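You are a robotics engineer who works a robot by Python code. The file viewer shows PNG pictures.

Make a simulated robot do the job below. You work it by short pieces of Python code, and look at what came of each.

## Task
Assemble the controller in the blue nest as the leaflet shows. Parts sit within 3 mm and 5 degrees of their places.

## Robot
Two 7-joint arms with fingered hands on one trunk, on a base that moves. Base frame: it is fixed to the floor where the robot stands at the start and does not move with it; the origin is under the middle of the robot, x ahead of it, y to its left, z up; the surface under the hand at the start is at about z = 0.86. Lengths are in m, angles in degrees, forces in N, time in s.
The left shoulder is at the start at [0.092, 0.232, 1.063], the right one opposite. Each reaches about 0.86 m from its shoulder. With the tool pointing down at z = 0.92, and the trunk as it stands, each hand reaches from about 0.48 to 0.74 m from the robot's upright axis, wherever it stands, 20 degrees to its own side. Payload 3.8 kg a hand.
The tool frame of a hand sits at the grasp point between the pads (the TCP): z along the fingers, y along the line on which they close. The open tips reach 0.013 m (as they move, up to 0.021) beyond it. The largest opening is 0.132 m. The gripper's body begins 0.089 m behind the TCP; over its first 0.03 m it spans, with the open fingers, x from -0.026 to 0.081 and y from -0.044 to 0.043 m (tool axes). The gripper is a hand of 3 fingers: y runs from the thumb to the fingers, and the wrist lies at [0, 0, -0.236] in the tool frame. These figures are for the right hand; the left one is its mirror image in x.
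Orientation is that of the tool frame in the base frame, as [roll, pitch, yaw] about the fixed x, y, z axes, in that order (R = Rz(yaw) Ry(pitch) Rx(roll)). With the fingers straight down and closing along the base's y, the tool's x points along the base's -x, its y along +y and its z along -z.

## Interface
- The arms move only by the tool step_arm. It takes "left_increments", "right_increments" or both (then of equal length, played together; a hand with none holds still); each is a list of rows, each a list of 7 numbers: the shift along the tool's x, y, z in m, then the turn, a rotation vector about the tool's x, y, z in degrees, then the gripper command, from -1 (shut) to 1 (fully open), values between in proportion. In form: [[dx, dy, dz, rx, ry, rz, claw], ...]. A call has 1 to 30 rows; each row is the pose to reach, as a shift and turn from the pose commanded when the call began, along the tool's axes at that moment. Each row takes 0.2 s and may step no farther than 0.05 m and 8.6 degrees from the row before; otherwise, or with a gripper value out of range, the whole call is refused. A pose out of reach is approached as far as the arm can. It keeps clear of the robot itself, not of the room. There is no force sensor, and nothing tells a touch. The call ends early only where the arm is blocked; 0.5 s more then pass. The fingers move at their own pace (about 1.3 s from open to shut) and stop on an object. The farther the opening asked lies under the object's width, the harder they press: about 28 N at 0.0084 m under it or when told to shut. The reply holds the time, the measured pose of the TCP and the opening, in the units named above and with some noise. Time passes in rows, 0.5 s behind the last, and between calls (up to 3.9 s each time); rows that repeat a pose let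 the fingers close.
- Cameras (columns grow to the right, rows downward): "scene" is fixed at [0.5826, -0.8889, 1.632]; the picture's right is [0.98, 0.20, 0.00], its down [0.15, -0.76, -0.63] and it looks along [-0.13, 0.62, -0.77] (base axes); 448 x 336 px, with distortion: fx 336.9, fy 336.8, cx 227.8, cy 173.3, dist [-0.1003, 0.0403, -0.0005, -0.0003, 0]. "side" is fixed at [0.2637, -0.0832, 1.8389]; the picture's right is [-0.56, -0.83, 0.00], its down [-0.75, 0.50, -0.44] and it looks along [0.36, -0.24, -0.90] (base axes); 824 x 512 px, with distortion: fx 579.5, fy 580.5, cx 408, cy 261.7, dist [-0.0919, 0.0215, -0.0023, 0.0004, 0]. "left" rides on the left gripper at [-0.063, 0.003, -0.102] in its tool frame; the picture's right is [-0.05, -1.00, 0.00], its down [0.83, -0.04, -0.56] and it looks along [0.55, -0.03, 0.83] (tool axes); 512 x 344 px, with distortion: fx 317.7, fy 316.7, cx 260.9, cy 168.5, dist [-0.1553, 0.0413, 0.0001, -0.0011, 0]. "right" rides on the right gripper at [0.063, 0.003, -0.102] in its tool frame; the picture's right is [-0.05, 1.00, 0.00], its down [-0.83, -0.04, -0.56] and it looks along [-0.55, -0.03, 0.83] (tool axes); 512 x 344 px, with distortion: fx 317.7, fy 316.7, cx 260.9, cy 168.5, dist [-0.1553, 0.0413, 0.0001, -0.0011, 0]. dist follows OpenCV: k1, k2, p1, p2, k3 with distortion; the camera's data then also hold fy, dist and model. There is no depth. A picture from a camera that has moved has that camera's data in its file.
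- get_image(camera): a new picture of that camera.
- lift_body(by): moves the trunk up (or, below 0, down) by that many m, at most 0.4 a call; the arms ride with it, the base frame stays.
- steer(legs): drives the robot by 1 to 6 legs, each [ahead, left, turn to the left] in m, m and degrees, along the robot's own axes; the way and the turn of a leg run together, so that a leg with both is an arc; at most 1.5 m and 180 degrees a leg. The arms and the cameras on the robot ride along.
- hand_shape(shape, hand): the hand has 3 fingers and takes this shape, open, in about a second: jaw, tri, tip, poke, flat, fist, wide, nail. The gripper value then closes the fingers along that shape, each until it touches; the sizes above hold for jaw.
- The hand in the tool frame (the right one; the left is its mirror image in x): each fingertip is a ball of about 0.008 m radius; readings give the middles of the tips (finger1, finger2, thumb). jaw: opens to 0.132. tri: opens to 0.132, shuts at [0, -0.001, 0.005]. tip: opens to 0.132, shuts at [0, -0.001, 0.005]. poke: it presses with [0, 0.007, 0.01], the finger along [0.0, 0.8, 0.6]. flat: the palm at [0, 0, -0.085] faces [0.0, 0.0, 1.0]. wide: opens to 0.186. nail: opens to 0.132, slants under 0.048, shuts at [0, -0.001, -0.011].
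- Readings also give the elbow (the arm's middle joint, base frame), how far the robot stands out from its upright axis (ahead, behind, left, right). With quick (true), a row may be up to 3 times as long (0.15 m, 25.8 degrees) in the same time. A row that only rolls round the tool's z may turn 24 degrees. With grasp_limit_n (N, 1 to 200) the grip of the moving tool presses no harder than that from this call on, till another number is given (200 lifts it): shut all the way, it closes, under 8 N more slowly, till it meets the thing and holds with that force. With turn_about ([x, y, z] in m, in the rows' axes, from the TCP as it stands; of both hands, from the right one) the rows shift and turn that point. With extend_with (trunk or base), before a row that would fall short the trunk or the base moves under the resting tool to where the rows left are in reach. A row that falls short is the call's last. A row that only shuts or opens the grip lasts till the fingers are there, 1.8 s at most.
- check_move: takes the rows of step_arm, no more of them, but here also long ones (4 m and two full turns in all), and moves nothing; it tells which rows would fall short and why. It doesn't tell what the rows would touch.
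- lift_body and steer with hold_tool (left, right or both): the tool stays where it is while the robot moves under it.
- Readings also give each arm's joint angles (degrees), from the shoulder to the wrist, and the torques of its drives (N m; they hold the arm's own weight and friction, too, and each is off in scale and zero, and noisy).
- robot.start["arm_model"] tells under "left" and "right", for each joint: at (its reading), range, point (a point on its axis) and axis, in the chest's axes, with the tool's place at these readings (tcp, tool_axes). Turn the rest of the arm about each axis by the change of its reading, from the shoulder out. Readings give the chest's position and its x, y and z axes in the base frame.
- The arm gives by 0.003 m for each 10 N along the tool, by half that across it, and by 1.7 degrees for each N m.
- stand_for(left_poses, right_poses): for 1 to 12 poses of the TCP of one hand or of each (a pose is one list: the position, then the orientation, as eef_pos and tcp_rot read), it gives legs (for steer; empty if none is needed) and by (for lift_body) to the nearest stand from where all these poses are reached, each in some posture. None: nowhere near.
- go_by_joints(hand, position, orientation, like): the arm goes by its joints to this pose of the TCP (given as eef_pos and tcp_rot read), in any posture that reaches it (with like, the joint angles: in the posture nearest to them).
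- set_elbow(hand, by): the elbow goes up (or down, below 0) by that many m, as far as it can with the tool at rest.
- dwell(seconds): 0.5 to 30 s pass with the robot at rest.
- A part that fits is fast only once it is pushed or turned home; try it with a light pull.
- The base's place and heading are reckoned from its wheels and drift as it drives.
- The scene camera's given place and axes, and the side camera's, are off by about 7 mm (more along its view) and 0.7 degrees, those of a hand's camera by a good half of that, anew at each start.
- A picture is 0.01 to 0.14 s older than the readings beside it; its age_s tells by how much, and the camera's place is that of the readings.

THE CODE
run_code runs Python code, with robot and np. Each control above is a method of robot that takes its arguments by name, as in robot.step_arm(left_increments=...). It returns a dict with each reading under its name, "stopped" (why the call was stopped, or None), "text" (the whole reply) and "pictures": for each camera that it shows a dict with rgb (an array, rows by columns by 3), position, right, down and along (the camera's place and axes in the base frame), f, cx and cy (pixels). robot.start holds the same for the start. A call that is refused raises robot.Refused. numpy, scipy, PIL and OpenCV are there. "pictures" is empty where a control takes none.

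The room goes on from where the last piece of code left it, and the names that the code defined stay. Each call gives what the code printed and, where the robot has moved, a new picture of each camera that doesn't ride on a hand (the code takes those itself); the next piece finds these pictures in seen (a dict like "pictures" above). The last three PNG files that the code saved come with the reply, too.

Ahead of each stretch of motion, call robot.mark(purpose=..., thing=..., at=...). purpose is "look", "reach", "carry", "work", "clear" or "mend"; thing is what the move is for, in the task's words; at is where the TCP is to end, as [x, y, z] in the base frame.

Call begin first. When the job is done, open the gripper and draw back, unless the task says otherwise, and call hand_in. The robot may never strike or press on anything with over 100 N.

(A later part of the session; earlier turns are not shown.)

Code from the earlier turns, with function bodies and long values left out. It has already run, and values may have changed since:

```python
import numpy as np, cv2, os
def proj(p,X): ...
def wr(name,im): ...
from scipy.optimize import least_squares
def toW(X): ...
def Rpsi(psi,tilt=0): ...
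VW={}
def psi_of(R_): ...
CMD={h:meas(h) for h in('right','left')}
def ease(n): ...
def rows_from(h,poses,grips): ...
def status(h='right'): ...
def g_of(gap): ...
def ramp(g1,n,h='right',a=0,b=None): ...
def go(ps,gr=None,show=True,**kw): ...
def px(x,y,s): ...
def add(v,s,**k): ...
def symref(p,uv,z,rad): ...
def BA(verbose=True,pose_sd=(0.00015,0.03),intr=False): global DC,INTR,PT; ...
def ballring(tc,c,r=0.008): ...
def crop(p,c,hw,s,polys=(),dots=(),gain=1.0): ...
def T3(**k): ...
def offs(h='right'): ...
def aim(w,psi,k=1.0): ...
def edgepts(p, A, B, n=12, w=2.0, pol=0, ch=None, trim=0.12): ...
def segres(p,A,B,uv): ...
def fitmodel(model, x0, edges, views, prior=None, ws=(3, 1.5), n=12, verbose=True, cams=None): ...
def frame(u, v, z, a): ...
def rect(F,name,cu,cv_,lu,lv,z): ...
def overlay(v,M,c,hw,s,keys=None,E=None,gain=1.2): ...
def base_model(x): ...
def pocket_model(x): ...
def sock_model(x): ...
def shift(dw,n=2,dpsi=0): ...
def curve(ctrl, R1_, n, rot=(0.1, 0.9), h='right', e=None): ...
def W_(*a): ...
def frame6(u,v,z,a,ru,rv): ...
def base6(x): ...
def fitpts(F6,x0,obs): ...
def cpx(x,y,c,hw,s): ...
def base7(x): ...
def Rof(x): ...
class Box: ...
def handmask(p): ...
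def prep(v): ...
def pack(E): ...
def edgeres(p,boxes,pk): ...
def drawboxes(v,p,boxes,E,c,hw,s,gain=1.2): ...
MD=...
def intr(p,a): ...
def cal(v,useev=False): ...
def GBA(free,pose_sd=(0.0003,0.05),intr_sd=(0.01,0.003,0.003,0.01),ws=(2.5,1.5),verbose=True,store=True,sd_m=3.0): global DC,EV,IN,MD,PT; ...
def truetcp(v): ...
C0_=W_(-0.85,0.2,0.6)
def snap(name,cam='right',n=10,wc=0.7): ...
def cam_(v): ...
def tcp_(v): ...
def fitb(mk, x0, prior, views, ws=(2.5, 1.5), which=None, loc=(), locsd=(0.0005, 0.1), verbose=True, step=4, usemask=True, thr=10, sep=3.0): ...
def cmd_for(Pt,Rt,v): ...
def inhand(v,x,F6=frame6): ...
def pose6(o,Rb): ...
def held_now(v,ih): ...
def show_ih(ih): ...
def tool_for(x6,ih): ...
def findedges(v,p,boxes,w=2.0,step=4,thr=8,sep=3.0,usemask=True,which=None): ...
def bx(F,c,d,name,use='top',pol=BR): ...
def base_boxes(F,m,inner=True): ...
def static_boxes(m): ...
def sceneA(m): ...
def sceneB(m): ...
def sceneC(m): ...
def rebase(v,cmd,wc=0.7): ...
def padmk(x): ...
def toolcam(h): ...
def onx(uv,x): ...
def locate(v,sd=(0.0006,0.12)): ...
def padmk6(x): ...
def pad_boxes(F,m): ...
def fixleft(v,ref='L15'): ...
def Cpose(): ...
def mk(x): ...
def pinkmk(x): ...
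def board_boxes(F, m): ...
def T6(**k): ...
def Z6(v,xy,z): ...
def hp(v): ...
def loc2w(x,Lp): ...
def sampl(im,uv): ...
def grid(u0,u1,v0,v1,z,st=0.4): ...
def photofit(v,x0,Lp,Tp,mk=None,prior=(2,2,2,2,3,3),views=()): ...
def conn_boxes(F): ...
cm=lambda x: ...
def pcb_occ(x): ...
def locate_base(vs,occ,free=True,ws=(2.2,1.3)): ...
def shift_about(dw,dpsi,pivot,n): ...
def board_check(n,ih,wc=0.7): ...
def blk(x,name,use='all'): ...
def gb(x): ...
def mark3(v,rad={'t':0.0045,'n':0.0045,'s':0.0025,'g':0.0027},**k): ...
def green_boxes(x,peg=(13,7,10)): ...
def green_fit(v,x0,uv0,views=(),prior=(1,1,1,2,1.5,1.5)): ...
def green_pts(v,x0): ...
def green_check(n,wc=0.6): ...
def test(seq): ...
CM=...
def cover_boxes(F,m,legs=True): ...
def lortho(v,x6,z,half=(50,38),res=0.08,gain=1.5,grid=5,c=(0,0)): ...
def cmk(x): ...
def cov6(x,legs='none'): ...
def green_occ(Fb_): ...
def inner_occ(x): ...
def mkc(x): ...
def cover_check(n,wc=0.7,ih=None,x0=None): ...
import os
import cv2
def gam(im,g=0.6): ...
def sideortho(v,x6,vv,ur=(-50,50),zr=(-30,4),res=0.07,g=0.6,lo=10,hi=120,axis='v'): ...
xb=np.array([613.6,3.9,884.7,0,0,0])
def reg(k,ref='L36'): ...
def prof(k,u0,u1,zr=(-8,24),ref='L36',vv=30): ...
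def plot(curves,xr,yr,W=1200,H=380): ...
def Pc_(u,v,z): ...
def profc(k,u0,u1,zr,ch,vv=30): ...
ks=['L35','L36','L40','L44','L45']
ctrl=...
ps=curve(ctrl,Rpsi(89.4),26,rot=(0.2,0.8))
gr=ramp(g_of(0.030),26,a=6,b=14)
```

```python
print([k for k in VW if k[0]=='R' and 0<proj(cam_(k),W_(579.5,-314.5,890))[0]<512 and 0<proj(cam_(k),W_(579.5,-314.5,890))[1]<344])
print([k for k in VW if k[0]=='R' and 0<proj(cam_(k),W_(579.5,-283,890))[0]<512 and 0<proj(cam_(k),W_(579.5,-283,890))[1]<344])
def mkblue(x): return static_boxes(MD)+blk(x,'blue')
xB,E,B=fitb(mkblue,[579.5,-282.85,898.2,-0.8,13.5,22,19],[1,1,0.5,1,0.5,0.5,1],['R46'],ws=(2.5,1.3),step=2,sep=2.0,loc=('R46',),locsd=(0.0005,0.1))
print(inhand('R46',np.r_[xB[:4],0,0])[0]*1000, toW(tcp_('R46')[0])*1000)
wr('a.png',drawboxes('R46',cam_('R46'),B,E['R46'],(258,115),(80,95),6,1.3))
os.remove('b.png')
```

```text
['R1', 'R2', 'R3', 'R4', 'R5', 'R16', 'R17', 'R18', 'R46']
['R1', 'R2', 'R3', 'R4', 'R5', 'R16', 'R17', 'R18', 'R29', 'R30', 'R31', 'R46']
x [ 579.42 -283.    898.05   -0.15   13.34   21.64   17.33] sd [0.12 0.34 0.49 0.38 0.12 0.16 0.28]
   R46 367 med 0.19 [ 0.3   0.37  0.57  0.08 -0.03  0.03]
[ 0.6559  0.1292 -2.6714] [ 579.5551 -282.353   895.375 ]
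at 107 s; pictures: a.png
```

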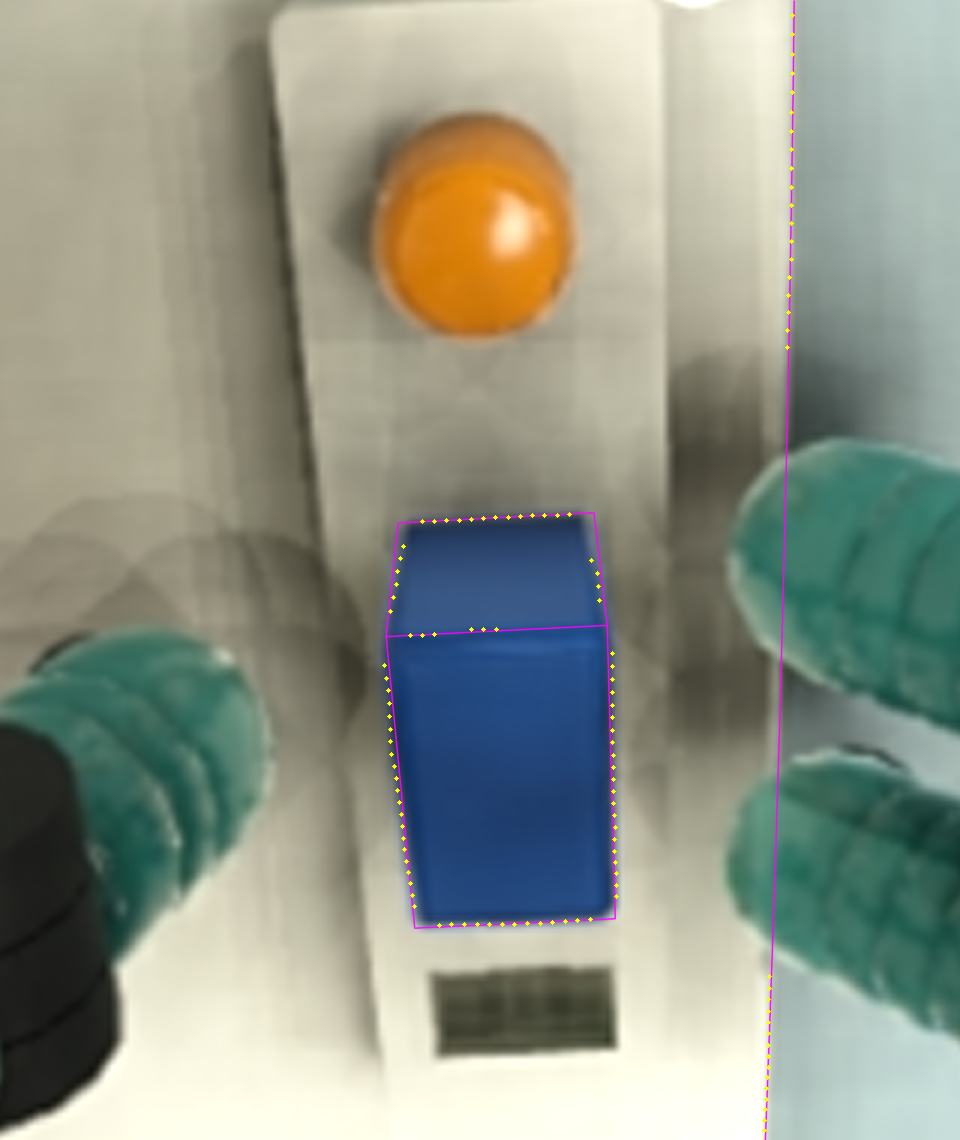

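```python
def mkblue2(x): return blk(x,'blue')
vs=['R2','R3','R4','R5','R17','R18','R46']
xB2,E,B=fitb(mkblue2,xB,[1,1,2,1,1,1,2],vs,ws=(2.0,1.3),step=2,sep=2.0)
print(inhand('R46',np.r_[xB2[:4],0,0])[0]*1000)
def tile(vs,c,hwmm=22,S=400,B=None,E=None):
    o=[]
    for v in vs:
        p=cam_(v); q=proj(p,c); d=np.linalg.norm(c-p['position']); hw=max(8,int(hwmm/1000/d*p['f']))
        im=drawboxes(v,p,B,E[v],q,(hw,hw),S/2/hw,1.3) if B is not None else crop(VW[v],q,(hw,hw),S/2/hw,gain=1.3)
        o.append(cv2.resize(im,(S,S)))
    while len(o)%4: o.append(np.zeros((S,S,3),np.uint8))
    return np.vstack([np.hstack(o[i:i+4]) for i in range(0,len(o),4)])
wr('a.png',tile(vs,W_(579.5,-283,890),B=B,E=E))
wr('b.png',tile(['R1','R2','R3','R4','R5','R16','R17','R18','R46','S16','C16'],W_(579.5,-314.5,885),hwmm=14))
```

```text
x [ 579.45 -282.79  898.14   -0.63   13.17   21.5    18.78] sd [0.05 0.03 0.06 0.24 0.07 0.06 0.11]
   R2 39 med 0.29 
   R3 0 med 0.00 
   R4 34 med 0.25 
   R5 0 med 0.00 
   R17 81 med 0.14 
   R18 66 med 0.21 
   R46 86 med 0.64 
[ 0.4422  0.0969 -2.7631]
at 107 s; pictures: a.png, b.png
```

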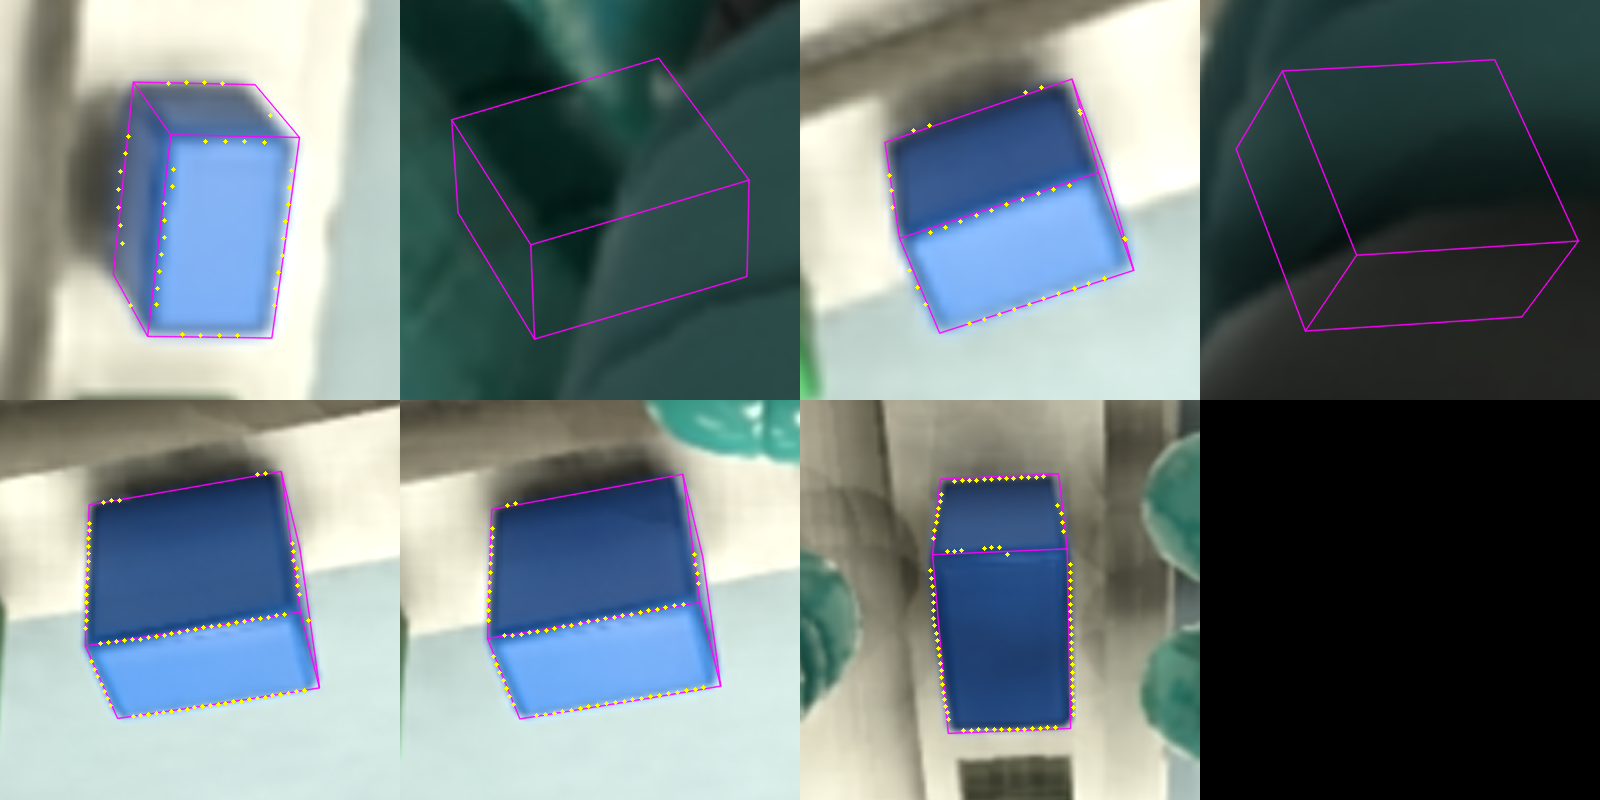

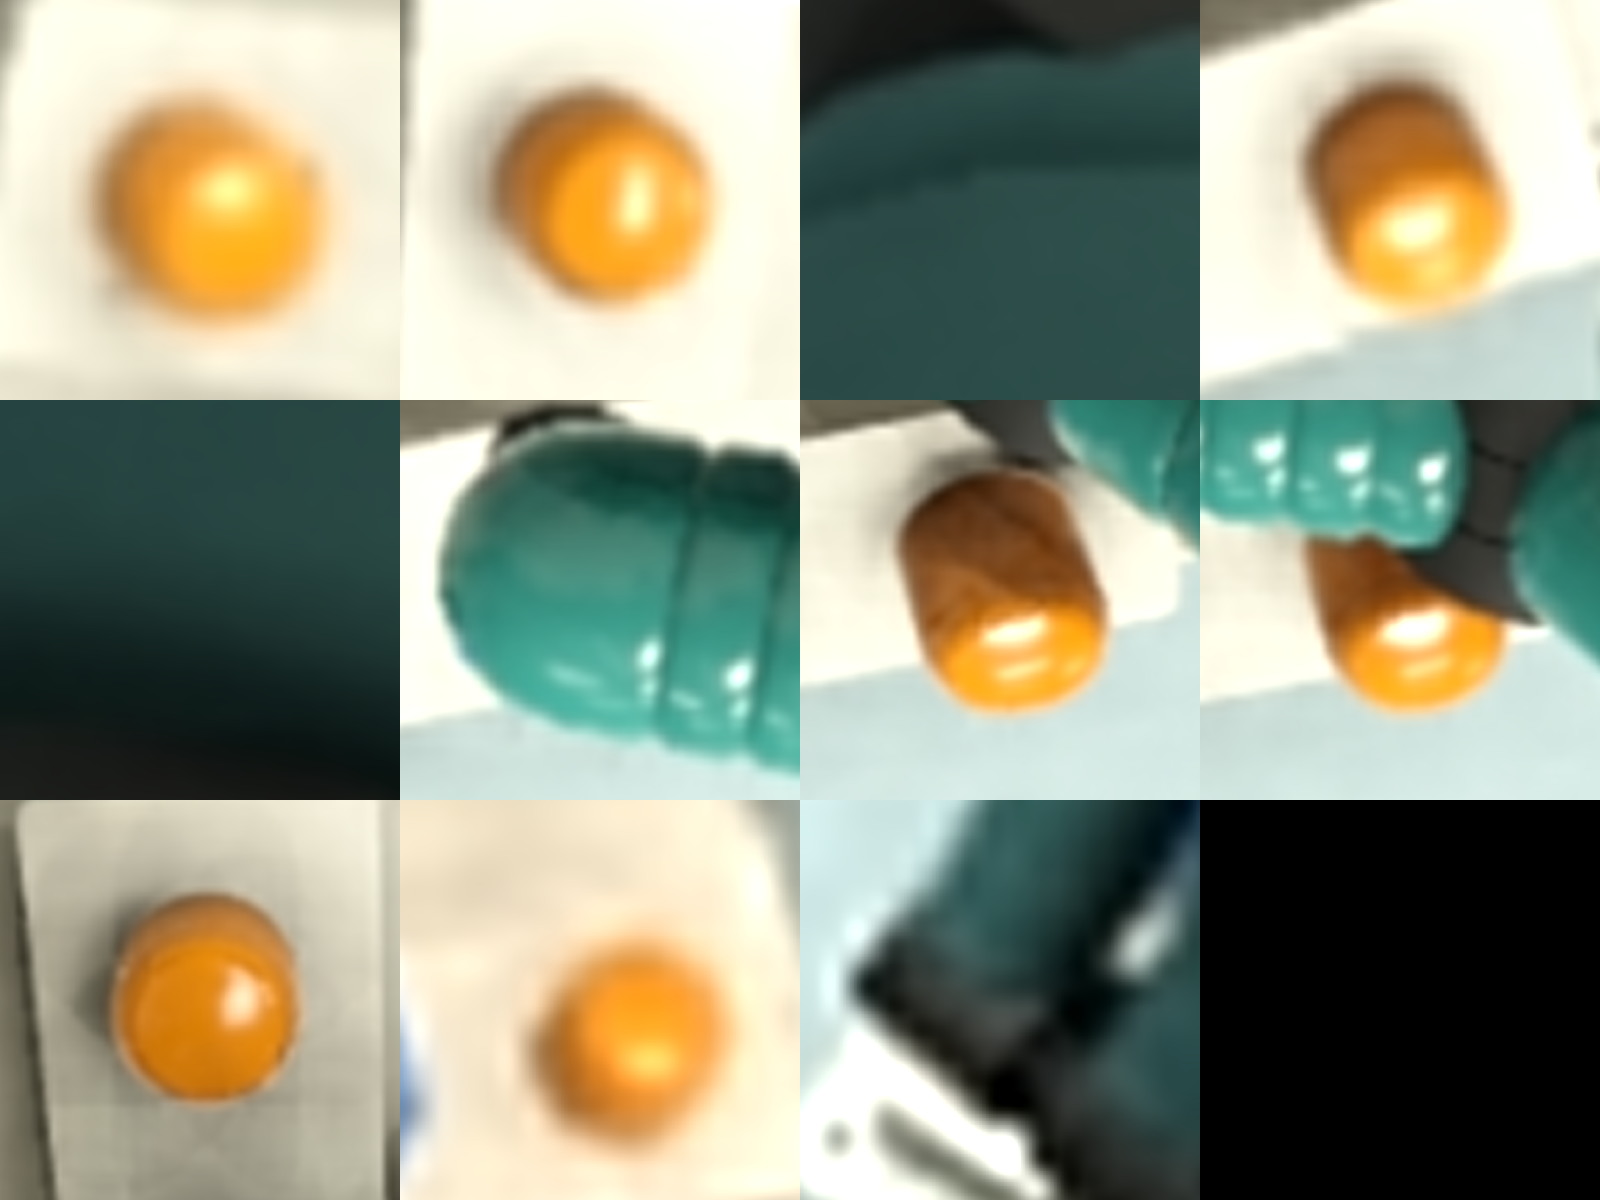

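```python
ps=shift((0,-0.3,0),1)+[None]
ps=[ps[0],ps[0]]
go(ps,gr=[g_of(0.018),-1],grasp_limit_n=12,show=False); status()
snap('R47',n=15)
def mkb6(x): return [bx(frame6(*x[:6]),(0,0,-18.8/2),(13.3,21.6,18.8),'blue','all',None)]
def mkb6s(x): return static_boxes(MD)+mkb6(x)
xb7,E,B=fitb(mkb6s,[579.45,-282.8,898.15,-0.5,0,0],[1,1,0.3,1,1,1],['R47'],ws=(2.5,1.3),step=2,sep=2.0,loc=('R47',),locsd=(0.0005,0.1))
show_ih(inhand('R47',xb7))
wr('a.png',drawboxes('R47',cam_('R47'),B,E['R47'],(258,135),(80,65),7,1.5)); os.remove('b.png')
```

```text
t 108.0 TCP W [ 580.3435 -282.6263  895.5323] psi 89.32 | meas-cmd mm [-0.0065  0.7237  0.1323] rot [ 0.03 -0.02 -0.08]
  read-cam [-0.1817 -0.6793 -0.6323] gap 0.0111 tips [[0.0122, 0.0118, 0.0051], [-0.0123, 0.0127, 0.005], [0.0001, -0.0145, 0.0043]]
  q [112.4, 107.8, -74.0, 132.4, -73.2, 86.0, 57.4] tau [4.8, 2.85, 4.57, -0.23, -0.01, 0.05, 0.09] chest [0.2086, -0.0742, 1.0523]
x [ 579.46 -282.67  897.87    1.01    2.13   -0.39] sd [1.   0.24 0.33 1.03 0.34 1.04]
   R47 268 med 0.15 [0.25 0.74 0.53 0.11 0.01 0.04]
in hand [ 0.41  0.06 -2.15] [  2.2    0.41 -91.72]
at 108 s; pictures: scene, side, a.png
```

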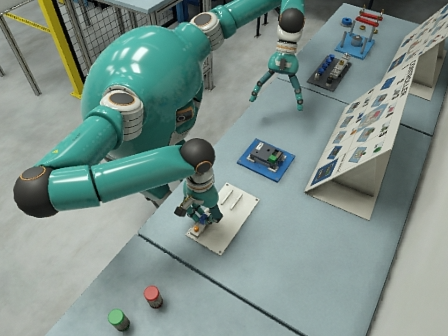

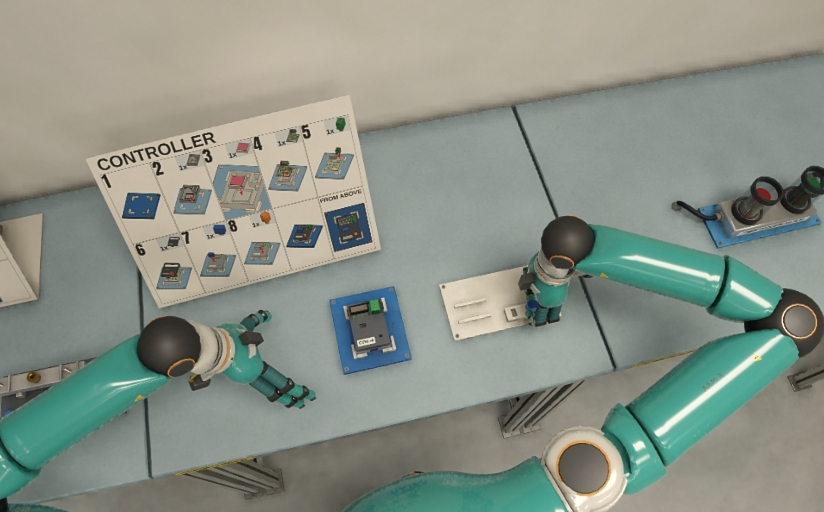

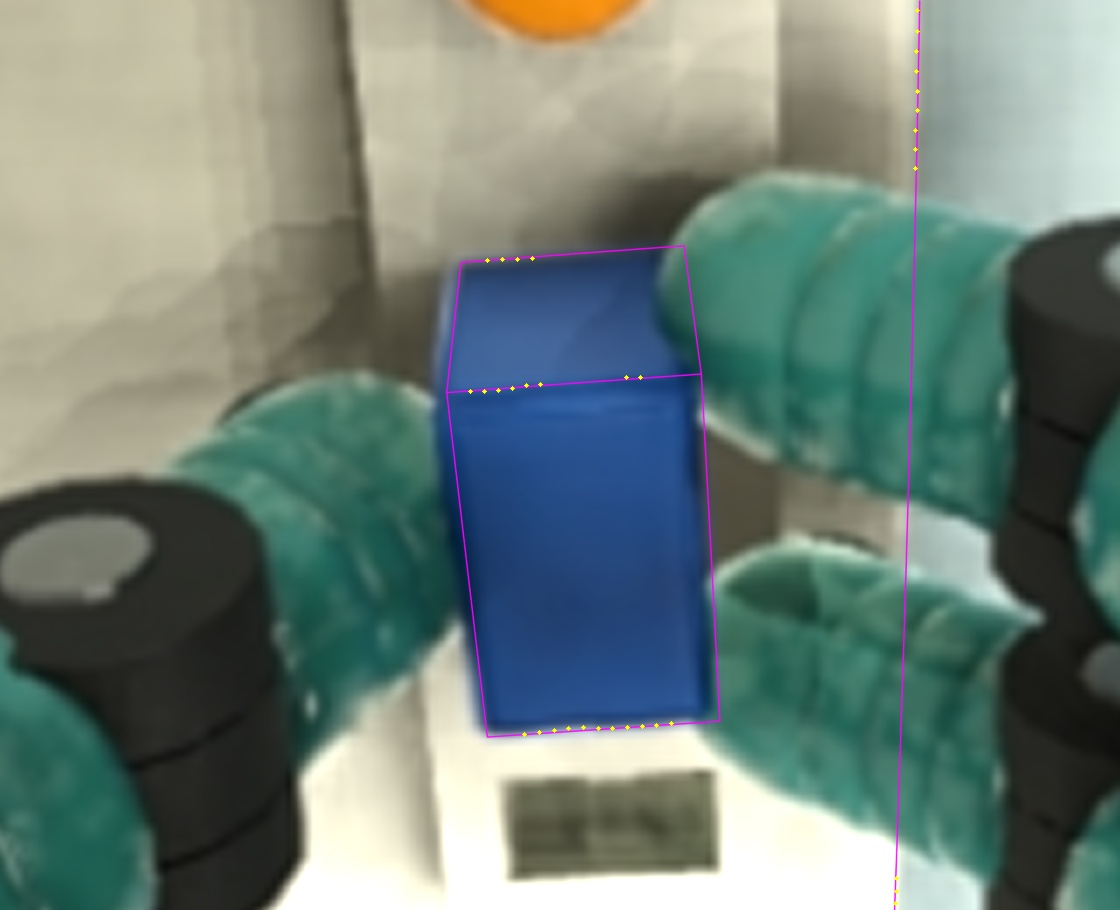

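```python
robot.mark(purpose='carry',thing='blue block',at=W_(612.0,13.2,932).tolist())
P0,R0=CMD['right']; w0=toW(P0+C0_)*1000
ctrl=[Pc_(w0[0],w0[1],912),Pc_(w0[0],w0[1],930),Pc_(w0[0]+1,w0[1]+6,950),Pc_(596,-140,958),Pc_(611.5,8,953),Pc_(612.0,13.2,940),Pc_(612.0,13.2,932)]
ps=curve(ctrl,Rpsi(88.8),26,rot=(0.3,0.8))
for p,R in ps: print(np.round(toW(p+C0_)*1000,1),end=' ')
go(ps,grasp_limit_n=12,show=False); status()
snap('R48',n=20); snap('L48','left',n=20); fixleft('L48')
wr('a.png',crop(VW['R48'],(256,130),(150,125),4.5,gain=1.4))
wr('b.png',crop(VW['L48'],(256,180),(70,55),9,gain=1.5)[::-1,::-1])
```

```text
[ 579.5 -283.2  900. ] [ 579.5 -283.2  906.3] [ 579.5 -283.2  914.7] [ 579.5 -283.   925.1] [ 579.9 -281.   937. ] [ 581.  -271.7  945.7] [ 582.7 -257.2  949.2] [ 584.5 -241.2  951.4] [ 586.5 -224.2  952.9] [ 588.5 -206.4  954.1] [ 590.6 -188.   955. ] [ 592.6 -169.3  955.7] [ 594.7 -150.3  956.2] [ 596.8 -131.2  956.4] [ 598.8 -112.4  956.4] [600.8 -94.  956.2] [602.7 -76.2 955.8] [604.5 -59.1 955.3] [606.2 -43.  954.5] [607.7 -28.1 953.6] [609.1 -14.5 952.5] [610.4  -2.5 951. ] [611.4   7.5 948.7] [611.9  12.  942.2] [612.  13. 936.] [612.   13.2 932. ] t 113.5 TCP W [611.2984  12.9861 932.6118] psi 88.86 | meas-cmd mm [-1.5516 -0.0139  1.2118] rot [ 0.17 -0.25  0.06]
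  read-cam [ 1.8464 -0.2058 -1.1118] gap 0.0109 tips [[0.0122, 0.0118, 0.0051], [-0.0123, 0.0127, 0.005], [0.0006, -0.0123, 0.0039]]
  q [131.8, 51.9, -78.0, 108.5, -71.6, 89.6, 92.7] tau [13.36, 2.82, 5.48, -0.04, -0.03, 0.13, 0.12] chest [0.2087, -0.0742, 1.0493]
at 114 s; pictures: scene, side, a.png, b.png
```

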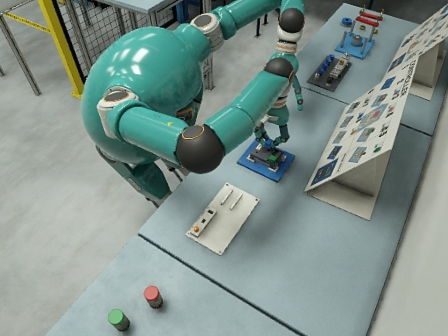

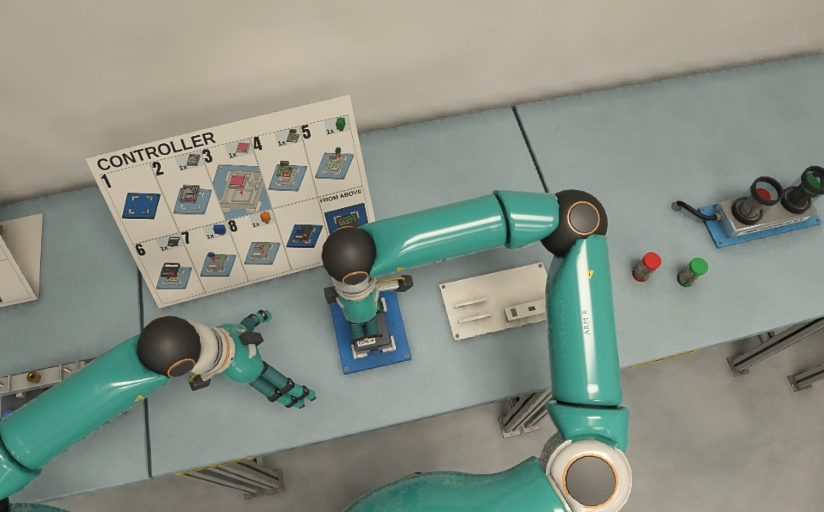

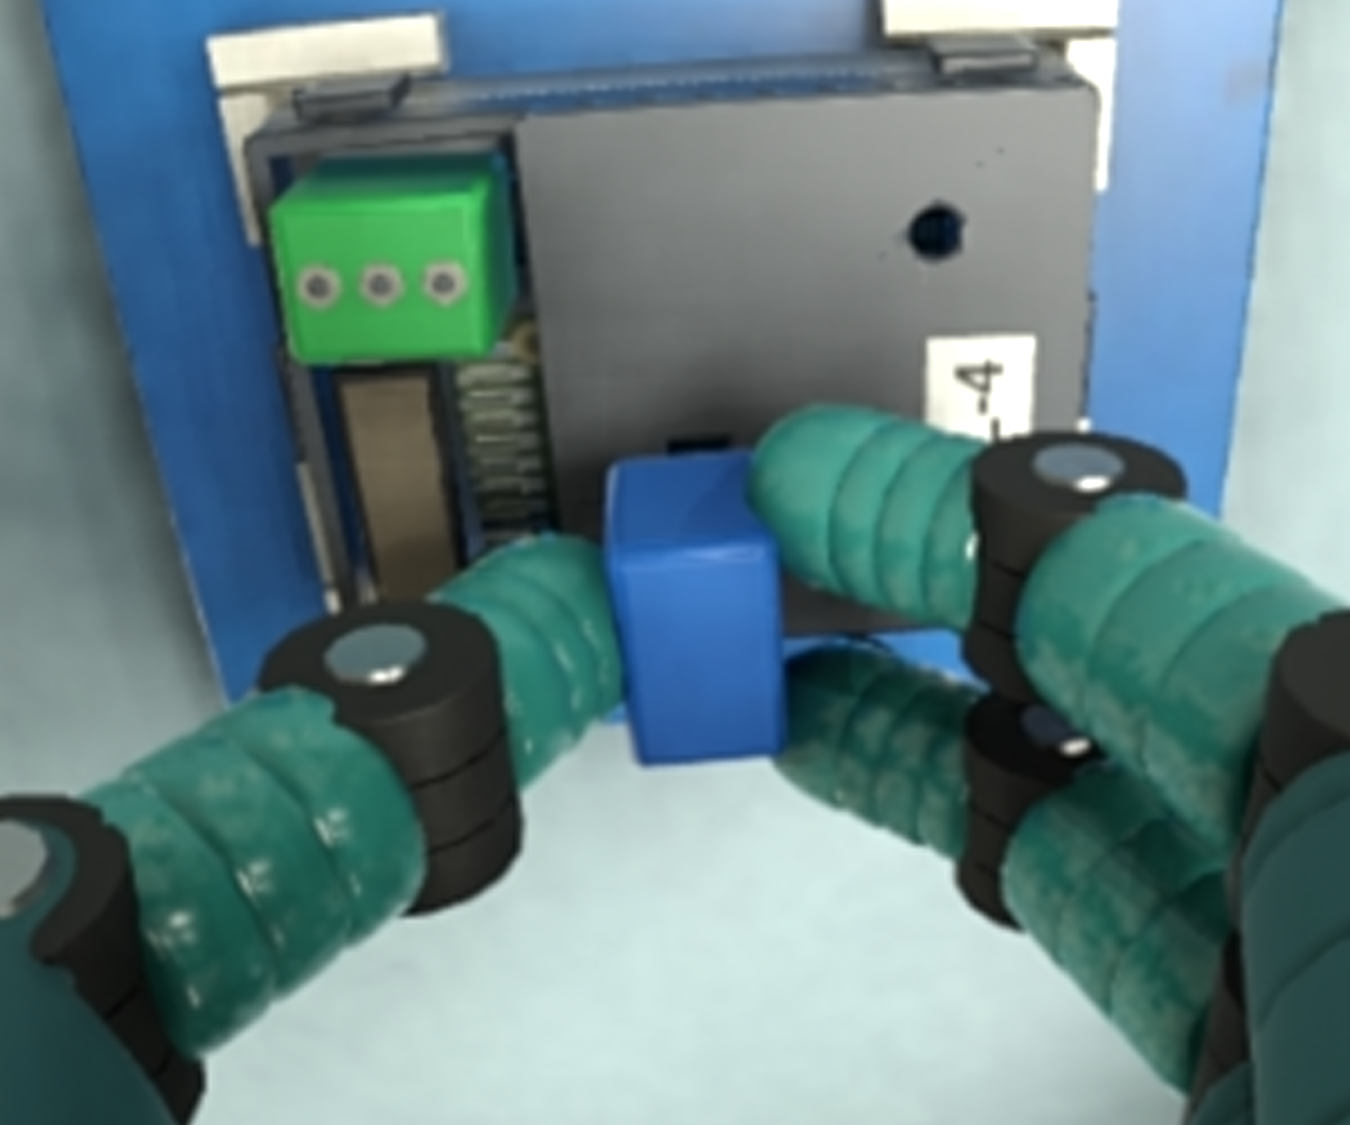

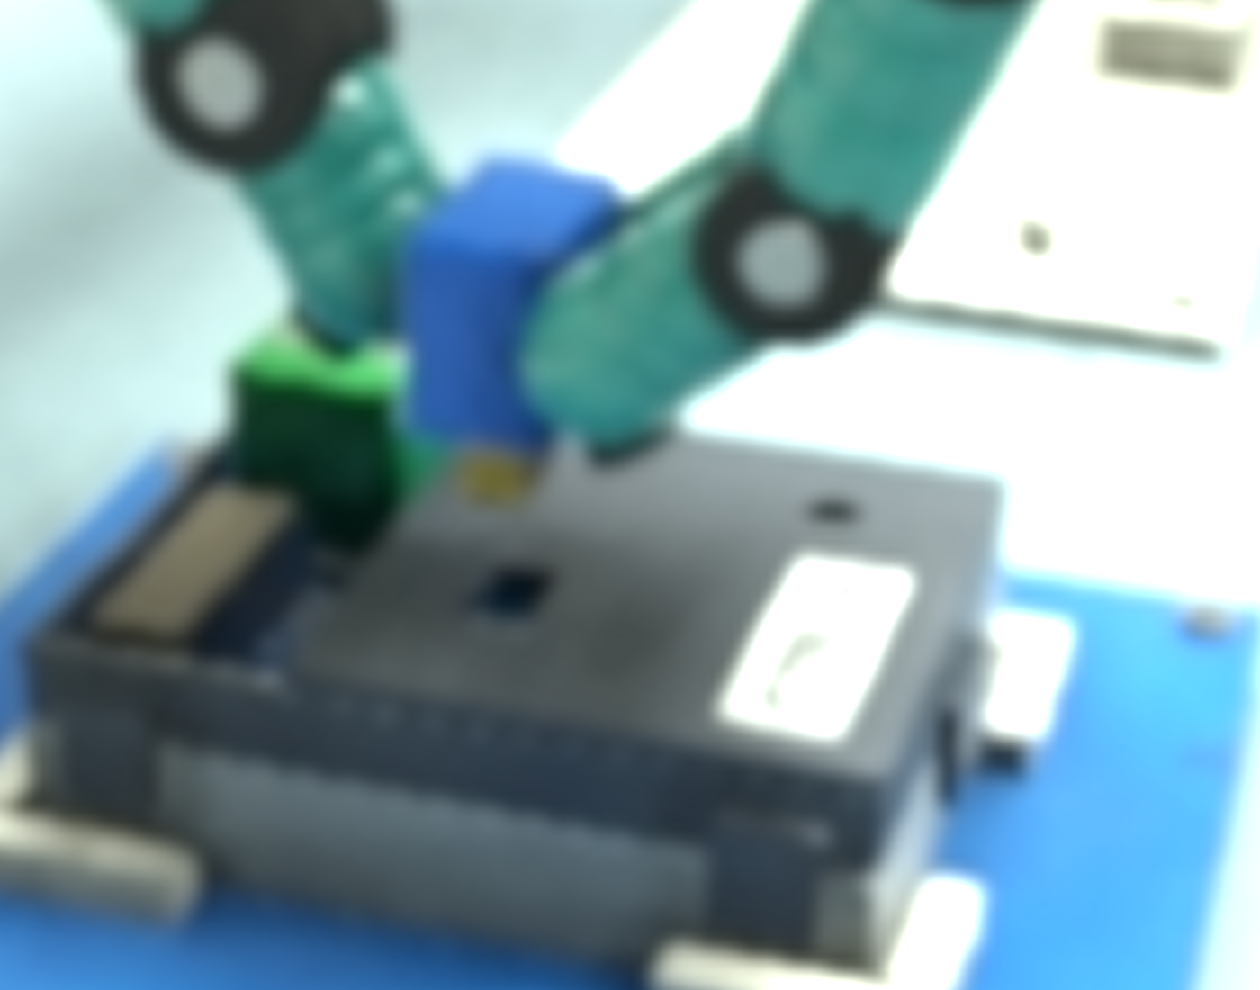

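```python
CM2=dict(CM); CM2.update(wh=9.0,legtop=-5,legbot=-17)
BL=dict(l=13.3,w=21.6,h=18.8,pl=6.0,pw=9.6,ph=8.0)
def blue_boxes(F,m=BL,peg='none'):
    return [bx(F,(0,0,-m['h']/2),(m['l'],m['w'],m['h']),'blue','all',None),bx(F,(0,0,-m['h']-m['ph']/2),(m['pl'],m['pw'],m['ph']),'peg',peg,None)]
def green_box(xc): return [bx(frame(*xc[:4]),(26.6,-17.1,-1),(20,15,21),'green','none',None)]
def mkcb(x): 
    return static_boxes(MD)+cover_boxes(frame(*x[:4]),CM2)+green_box(x)+blue_boxes(frame6(*x[4:10]))
xc0=[613.7,3.3,896.0,-0.3]
xh=held_now('R48',(np.array([0.4,-0.4,-2.4])/1000,inhand('R47',[579.46,-282.67,897.9,0.5,0,0])[1]))
print(xh)
x48,E,B=fitb(mkcb,np.r_[xc0,xh],[1,1,0.2,1,1,1,1,1.5,1.5,1.5],['R48','L48'],ws=(3,2,1.3),loc=('R48','L48'),locsd=(0.0006,0.12),step=2,sep=2.0,usemask=True)
show_ih(inhand('R48',x48[4:])); print('TCP',toW(tcp_('R48')[0])*1000,'cmd',toW(CMD['right'][0]+C0_)*1000)
wr('a.png',drawboxes('R48',cam_('R48'),B,E['R48'],(258,95),(110,90),6.4,1.5))
wr('b.png',drawboxes('L48',cam_('L48'),B,E['L48'],(256,180),(70,55),9,1.5)[::-1,::-1])
```

```text
[612.171   12.7207 934.584    0.0695   0.2523  -0.2666]
x [613.4    3.88 895.75  -0.93 612.33  13.08 934.4    1.11  -1.2   -0.61] sd [0.06 0.08 0.12 0.11 0.21 0.23 0.39 1.12 0.4  1.39]
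   R48 357 med 0.22 [-0.08 -0.1  -0.45  0.01 -0.08 -0.02]
   L48 327 med 0.31 [-0.01 -0.64  0.28 -0.12 -0.    0.03]
in hand [-0.32 -0.33 -1.9 ] [ -1.36   0.28 -92.28]
TCP [612.0093  12.775  932.4983] cmd [612.   13.2 932. ]
at 114 s; pictures: a.png, b.png
```

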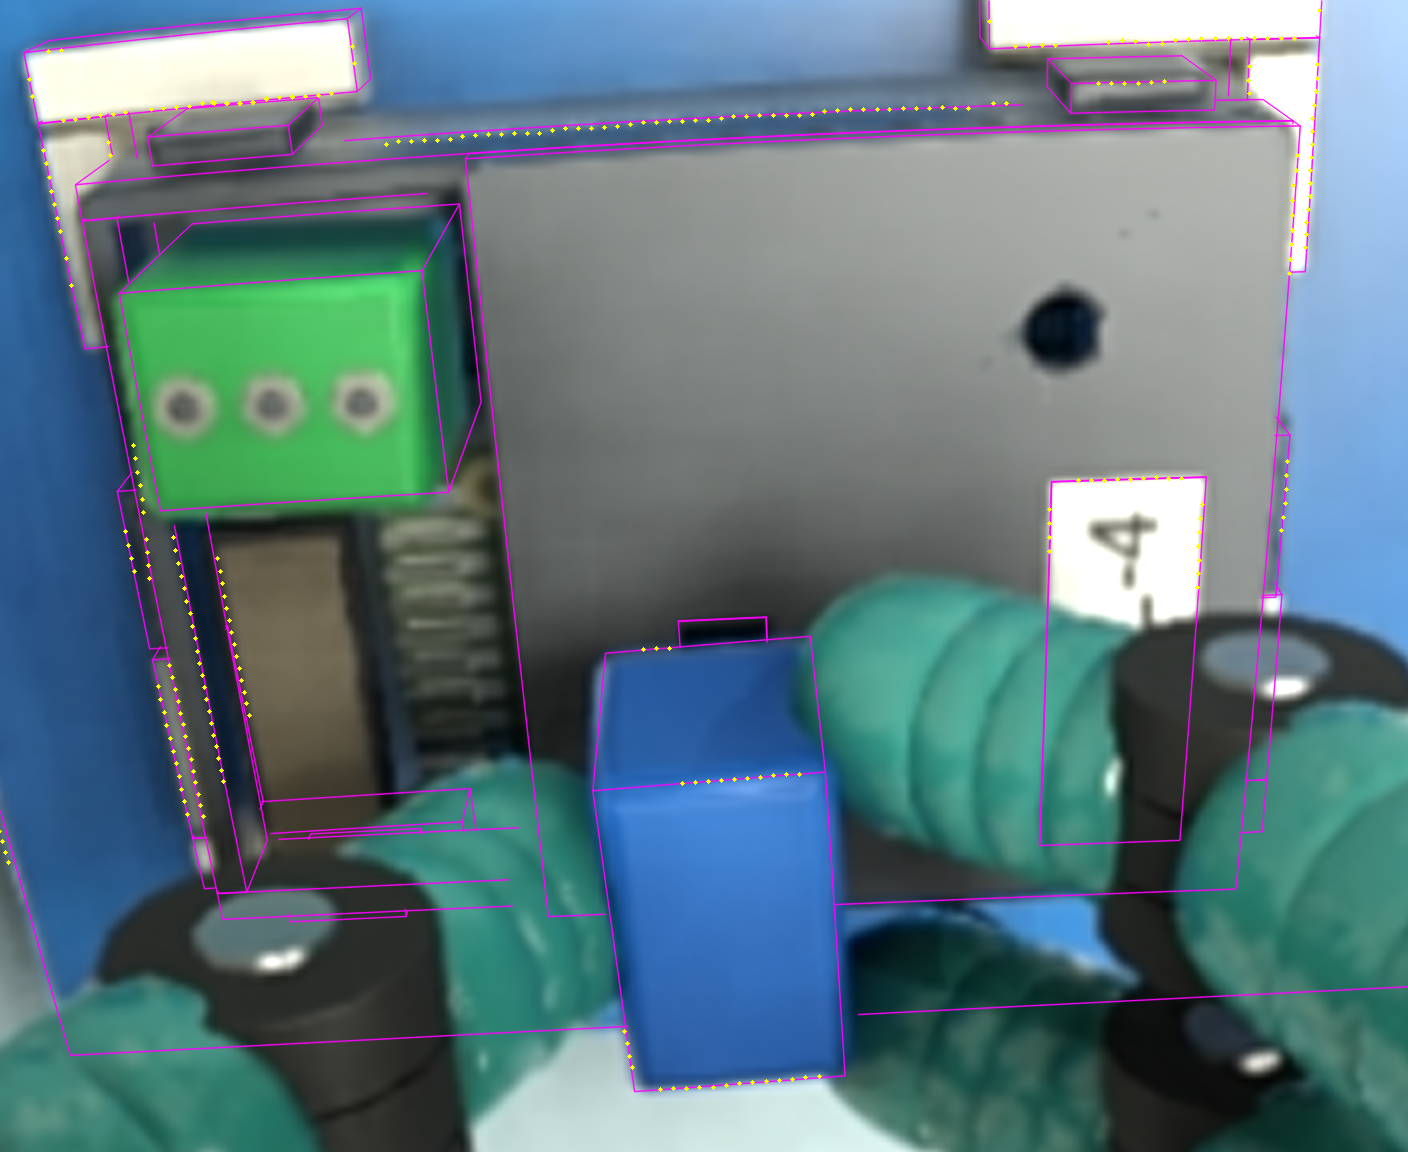

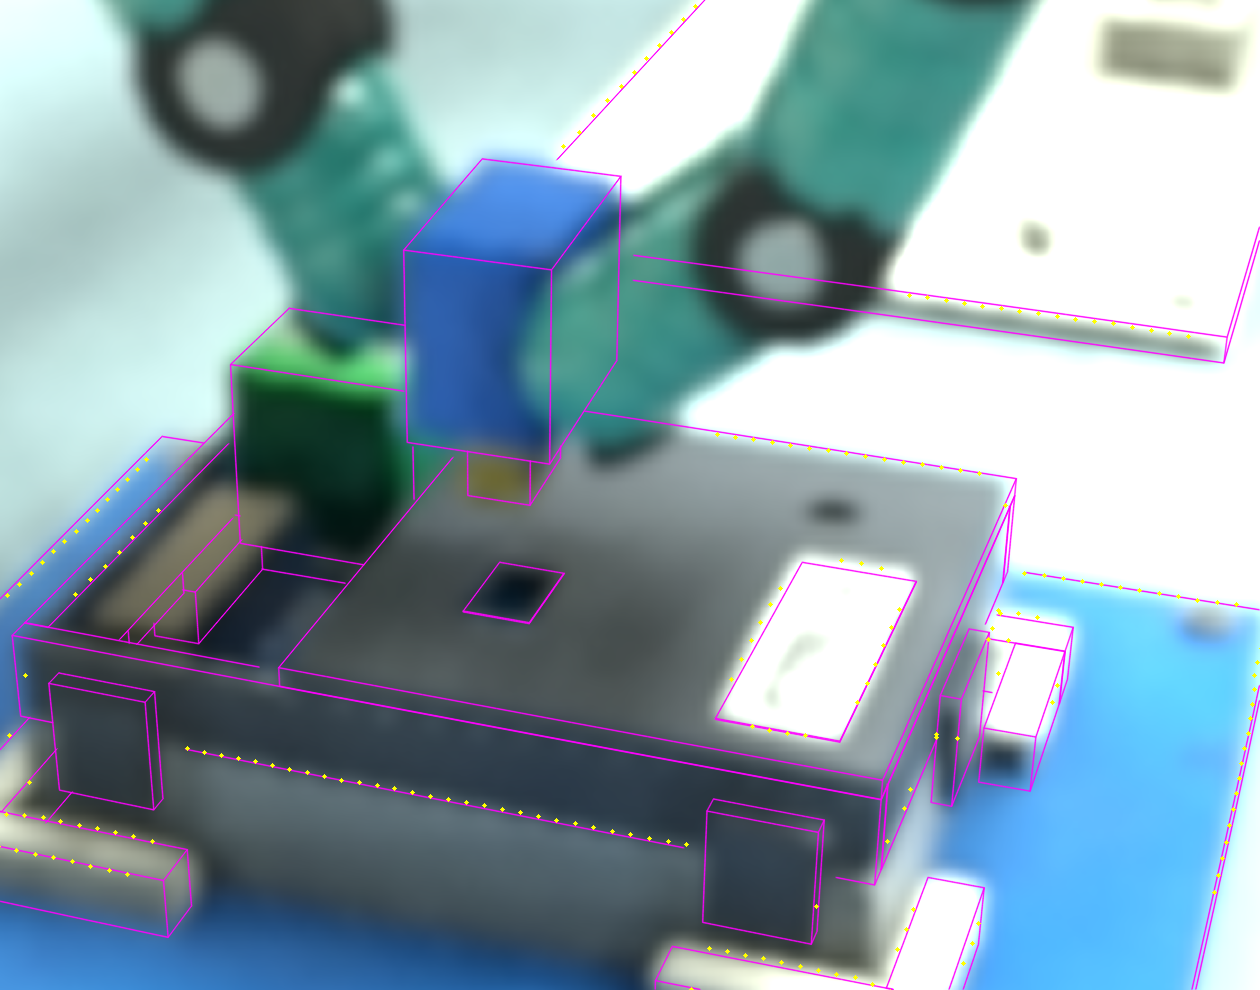

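```python
from scipy.spatial import ConvexHull
from scipy.ndimage import map_coordinates
def rb_pts(l,w,h,r,n=5):
    th=np.linspace(0,np.pi/2,n); d=np.array([[np.cos(a)*np.cos(b),np.sin(a)*np.cos(b),np.sin(b)] for a in th for b in th]); P=[]
    for sx in(1,-1):
        for sy in(1,-1):
            for sz in(1,-1): P.append((np.array([l/2-r,w/2-r,h/2-r])+r*d)*[sx,sy,sz]+[0,0,-h/2])
    return np.vstack(P)
def hull2(p,P):
    q=proj(p,P); H=ConvexHull(q); return q[H.vertices],H.equations
def sil_edges(v,P,chan,w=2.5,step=1.5,thr=8,keep=None):
    p=cam_(v); q,eq=hull2(p,P); I=np.asarray(VW[v]['rgb'],float); G=chan(I); out=[]
    Q=np.vstack([q,q[:1]]); s=np.r_[0,np.cumsum(np.linalg.norm(np.diff(Q,axis=0),axis=1))]
    for a in np.arange(0,s[-1],step):
        c=np.array([np.interp(a,s,Q[:,0]),np.interp(a,s,Q[:,1])]); nn=eq[np.argmax(eq[:,:2]@c+eq[:,2]),:2]; tt=np.array([-nn[1],nn[0]])
        if keep is not None and not keep(c): continue
        ss=np.arange(-w-1,w+1.01,0.1); X=c+ss[:,None,None]*nn+np.array([-.7,0,.7])[None,:,None]*tt
        if G.ndim==2:
            pr=map_coordinates(G,[X[...,1],X[...,0]],order=3,mode='nearest').mean(1); dd=pr[:-20]-pr[20:]
        else:
            pr=np.stack([map_coordinates(G[...,k],[X[...,1],X[...,0]],order=3,mode='nearest').mean(1) for k in range(3)],-1); dd=np.linalg.norm(pr[:-20]-pr[20:],axis=1)
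        i=dd.argmax()
        if 0<i<len(dd)-1 and dd[i]>thr: out.append(c+ss[i+10]*nn)
    return np.array(out)
def sil_res(v,P,E,p=None):
    q,eq=hull2(cam_(v) if p is None else p,P); return (E@eq[:,:2].T+eq[:,2]).max(1)
bluech=lambda I:I[...,2]-I[...,1]*0.75-I[...,0]*0.25
def rbW(x6,d): return loc2w(x6,rb_pts(*d))
# block size from its views in the holder
vs=['R2','R4','R17','R18','R46']; x=np.array([579.45,-282.8,898.3,-0.6,13.8,22,19.3,1.0])
for it in range(2):
    Es={v:sil_edges(v,rbW(np.r_[x[:4],0,0],x[4:]),bluech) for v in vs}
    def f(y):
        x=y[:8]; r=[sil_res(v,rbW(np.r_[x[:4],0,0],x[4:]),Es[v]-y[8+2*i:10+2*i])/0.3/2 for i,v in enumerate(vs)]
        return np.concatenate(r+[y[8:]/0.7])
    s=least_squares(f,np.r_[x,np.zeros(10)],loss='soft_l1',diff_step=None,x_scale=1.0); x=s.x[:8]; print(s.x.round(2))
BD=x[4:].copy()
def sil_draw(v,P,E,c,hw,s,gain=1.4,extra=()):
    q,_=hull2(cam_(v),P); return crop(VW[v],c,hw,s,polys=[np.vstack([q,q[:1]])]+list(extra),dots=E,gain=gain)
xq=x48[4:].copy(); x0=xq.copy(); x0[3:]=[0.5,0,0]
for it in range(3):
    Es={v:sil_edges(v,rbW(xq,BD),bluech,w=2) for v in('R48','L48')}
    def f(x): return np.concatenate([sil_res('R48',rbW(x,BD),Es['R48'])/0.6,sil_res('L48',rbW(x,BD),Es['L48'])/1.2,(x-x0)/[2,2,2,3,2,2]])
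    s=least_squares(f,xq,loss='soft_l1'); xq=s.x
print(xq.round(2),np.sqrt(np.diag(np.linalg.inv(s.jac.T@s.jac))).round(2)); show_ih(inhand('R48',xq))
print('peg tip',toW(loc2w(xq,np.array([[0,0,-27.]]))[0])*1000,'hole',toW(loc2w(np.r_[x48[:4],0,0],np.array([[CM['h1u'],CM['h1v'],0]]))[0])*1000)
wr('a.png',np.hstack([sil_draw('R48',rbW(xq,BD),Es['R48'],(260,137),(30,45),10),sil_draw('L48',rbW(xq,BD),Es['L48'],(270,194),(20,30),15)[::-1,::-1]])); os.remove('b.png')
```

```text
[ 579.45 -282.64  898.8    -0.22   13.71   21.39   20.2     1.53   -0.51   -0.08   -0.19    0.11   -0.36    0.14   -0.24   -0.09   -0.15   -0.05]
[ 579.45 -282.63  898.85   -0.23   13.73   21.42   20.32    1.65   -0.5    -0.1    -0.17    0.12   -0.36    0.15   -0.24   -0.08   -0.15   -0.06]
[611.91  13.27 935.61   1.44  -3.28  -3.84] [0.04 0.26 0.18 0.31 1.03 0.44]
in hand [-0.51  0.1  -3.11] [ -3.43   3.51 -92.62]
peg tip [613.7511  11.7765 908.7116] hole [612.3829  13.4798 895.7514]
at 114 s; pictures: a.png
```

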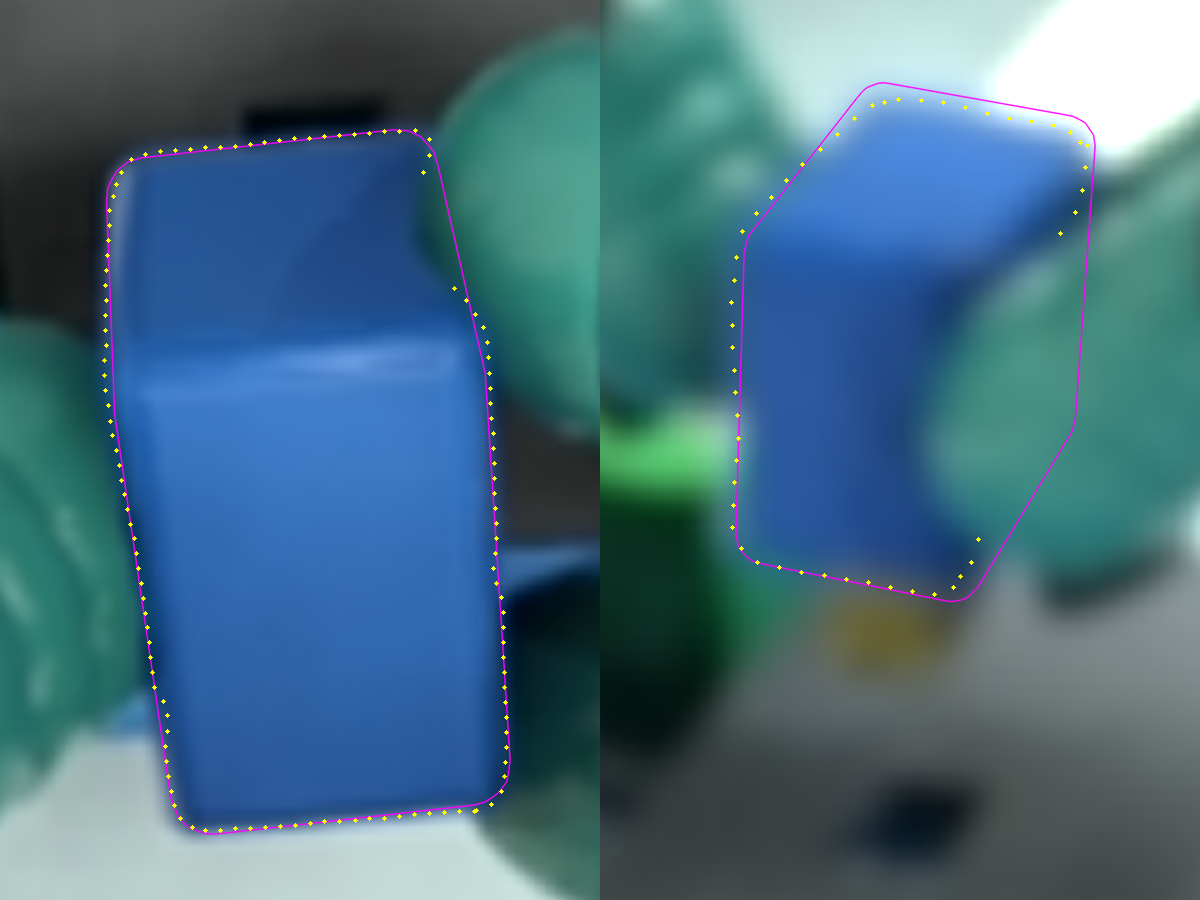

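```python
BD=np.array([13.9,21.7,19.4,1.2])
def fit_blue(n,x0,prior,useL=True):
    xq=np.array(x0,float); vs=['R'+n]+(['L'+n] if useL else [])
    for it in range(3):
        Es={v:sil_edges(v,rbW(xq,BD),bluech,w=2) for v in vs}
        def f(y):
            x=y[:6]; return np.concatenate([(sil_res(v,rbW(x,BD),Es[v])-y[6+i])/(0.6,1.5)[i] for i,v in enumerate(vs)]+[(x-x0)/np.array(prior),y[6:]/0.4])
        s=least_squares(f,np.r_[xq,np.zeros(len(vs))],loss='soft_l1'); xq=s.x[:6]
    print(s.x.round(2),np.sqrt(np.diag(np.linalg.inv(s.jac.T@s.jac))).round(2)); show_ih(inhand('R'+n,xq))
    return xq,Es
print('in holder'); xr,_=fit_blue('46',[579.45,-282.7,898.4,-0.4,0,0],[1,1,0.1,1,1,0.5],False)
print('closed'); xr,_=fit_blue('47',[579.45,-282.7,898.4,1,0,0],[1,1,0.1,2,1,2],False)
print('hover'); xq,Es=fit_blue('48',[612,12.6,935.2,1.4,0.17,-3],[1,1,0.3,2,0.5,1])
print('peg tip',toW(loc2w(xq,np.array([[0,0,-27.2]]))[0])*1000)
```

```text
in holder
[ 579.49 -282.53  898.4    -0.14   -0.53   -0.11   -0.24] [0.03 0.17 0.1  0.27 0.76 0.31 0.07]
in hand [ 0.18  0.06 -3.03] [ -0.47   0.09 -90.55]
closed
[ 579.92 -282.02  898.42    1.75   -1.75   -0.48   -0.21] [0.04 0.22 0.1  0.28 1.05 0.52 0.08]
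in hand [-0.25 -0.39 -2.71] [ -1.67   0.5  -92.46]
hover
[611.97  12.92 935.13   1.47  -1.34  -3.19  -0.04  -0.14] [0.04 0.24 0.18 0.31 1.06 0.43 0.08 0.21]
in hand [-0.15  0.03 -2.64] [ -1.49   2.86 -92.65]
peg tip [613.4991  12.3254 907.9833]
at 114 s; pictures: none, as the robot has not moved
```

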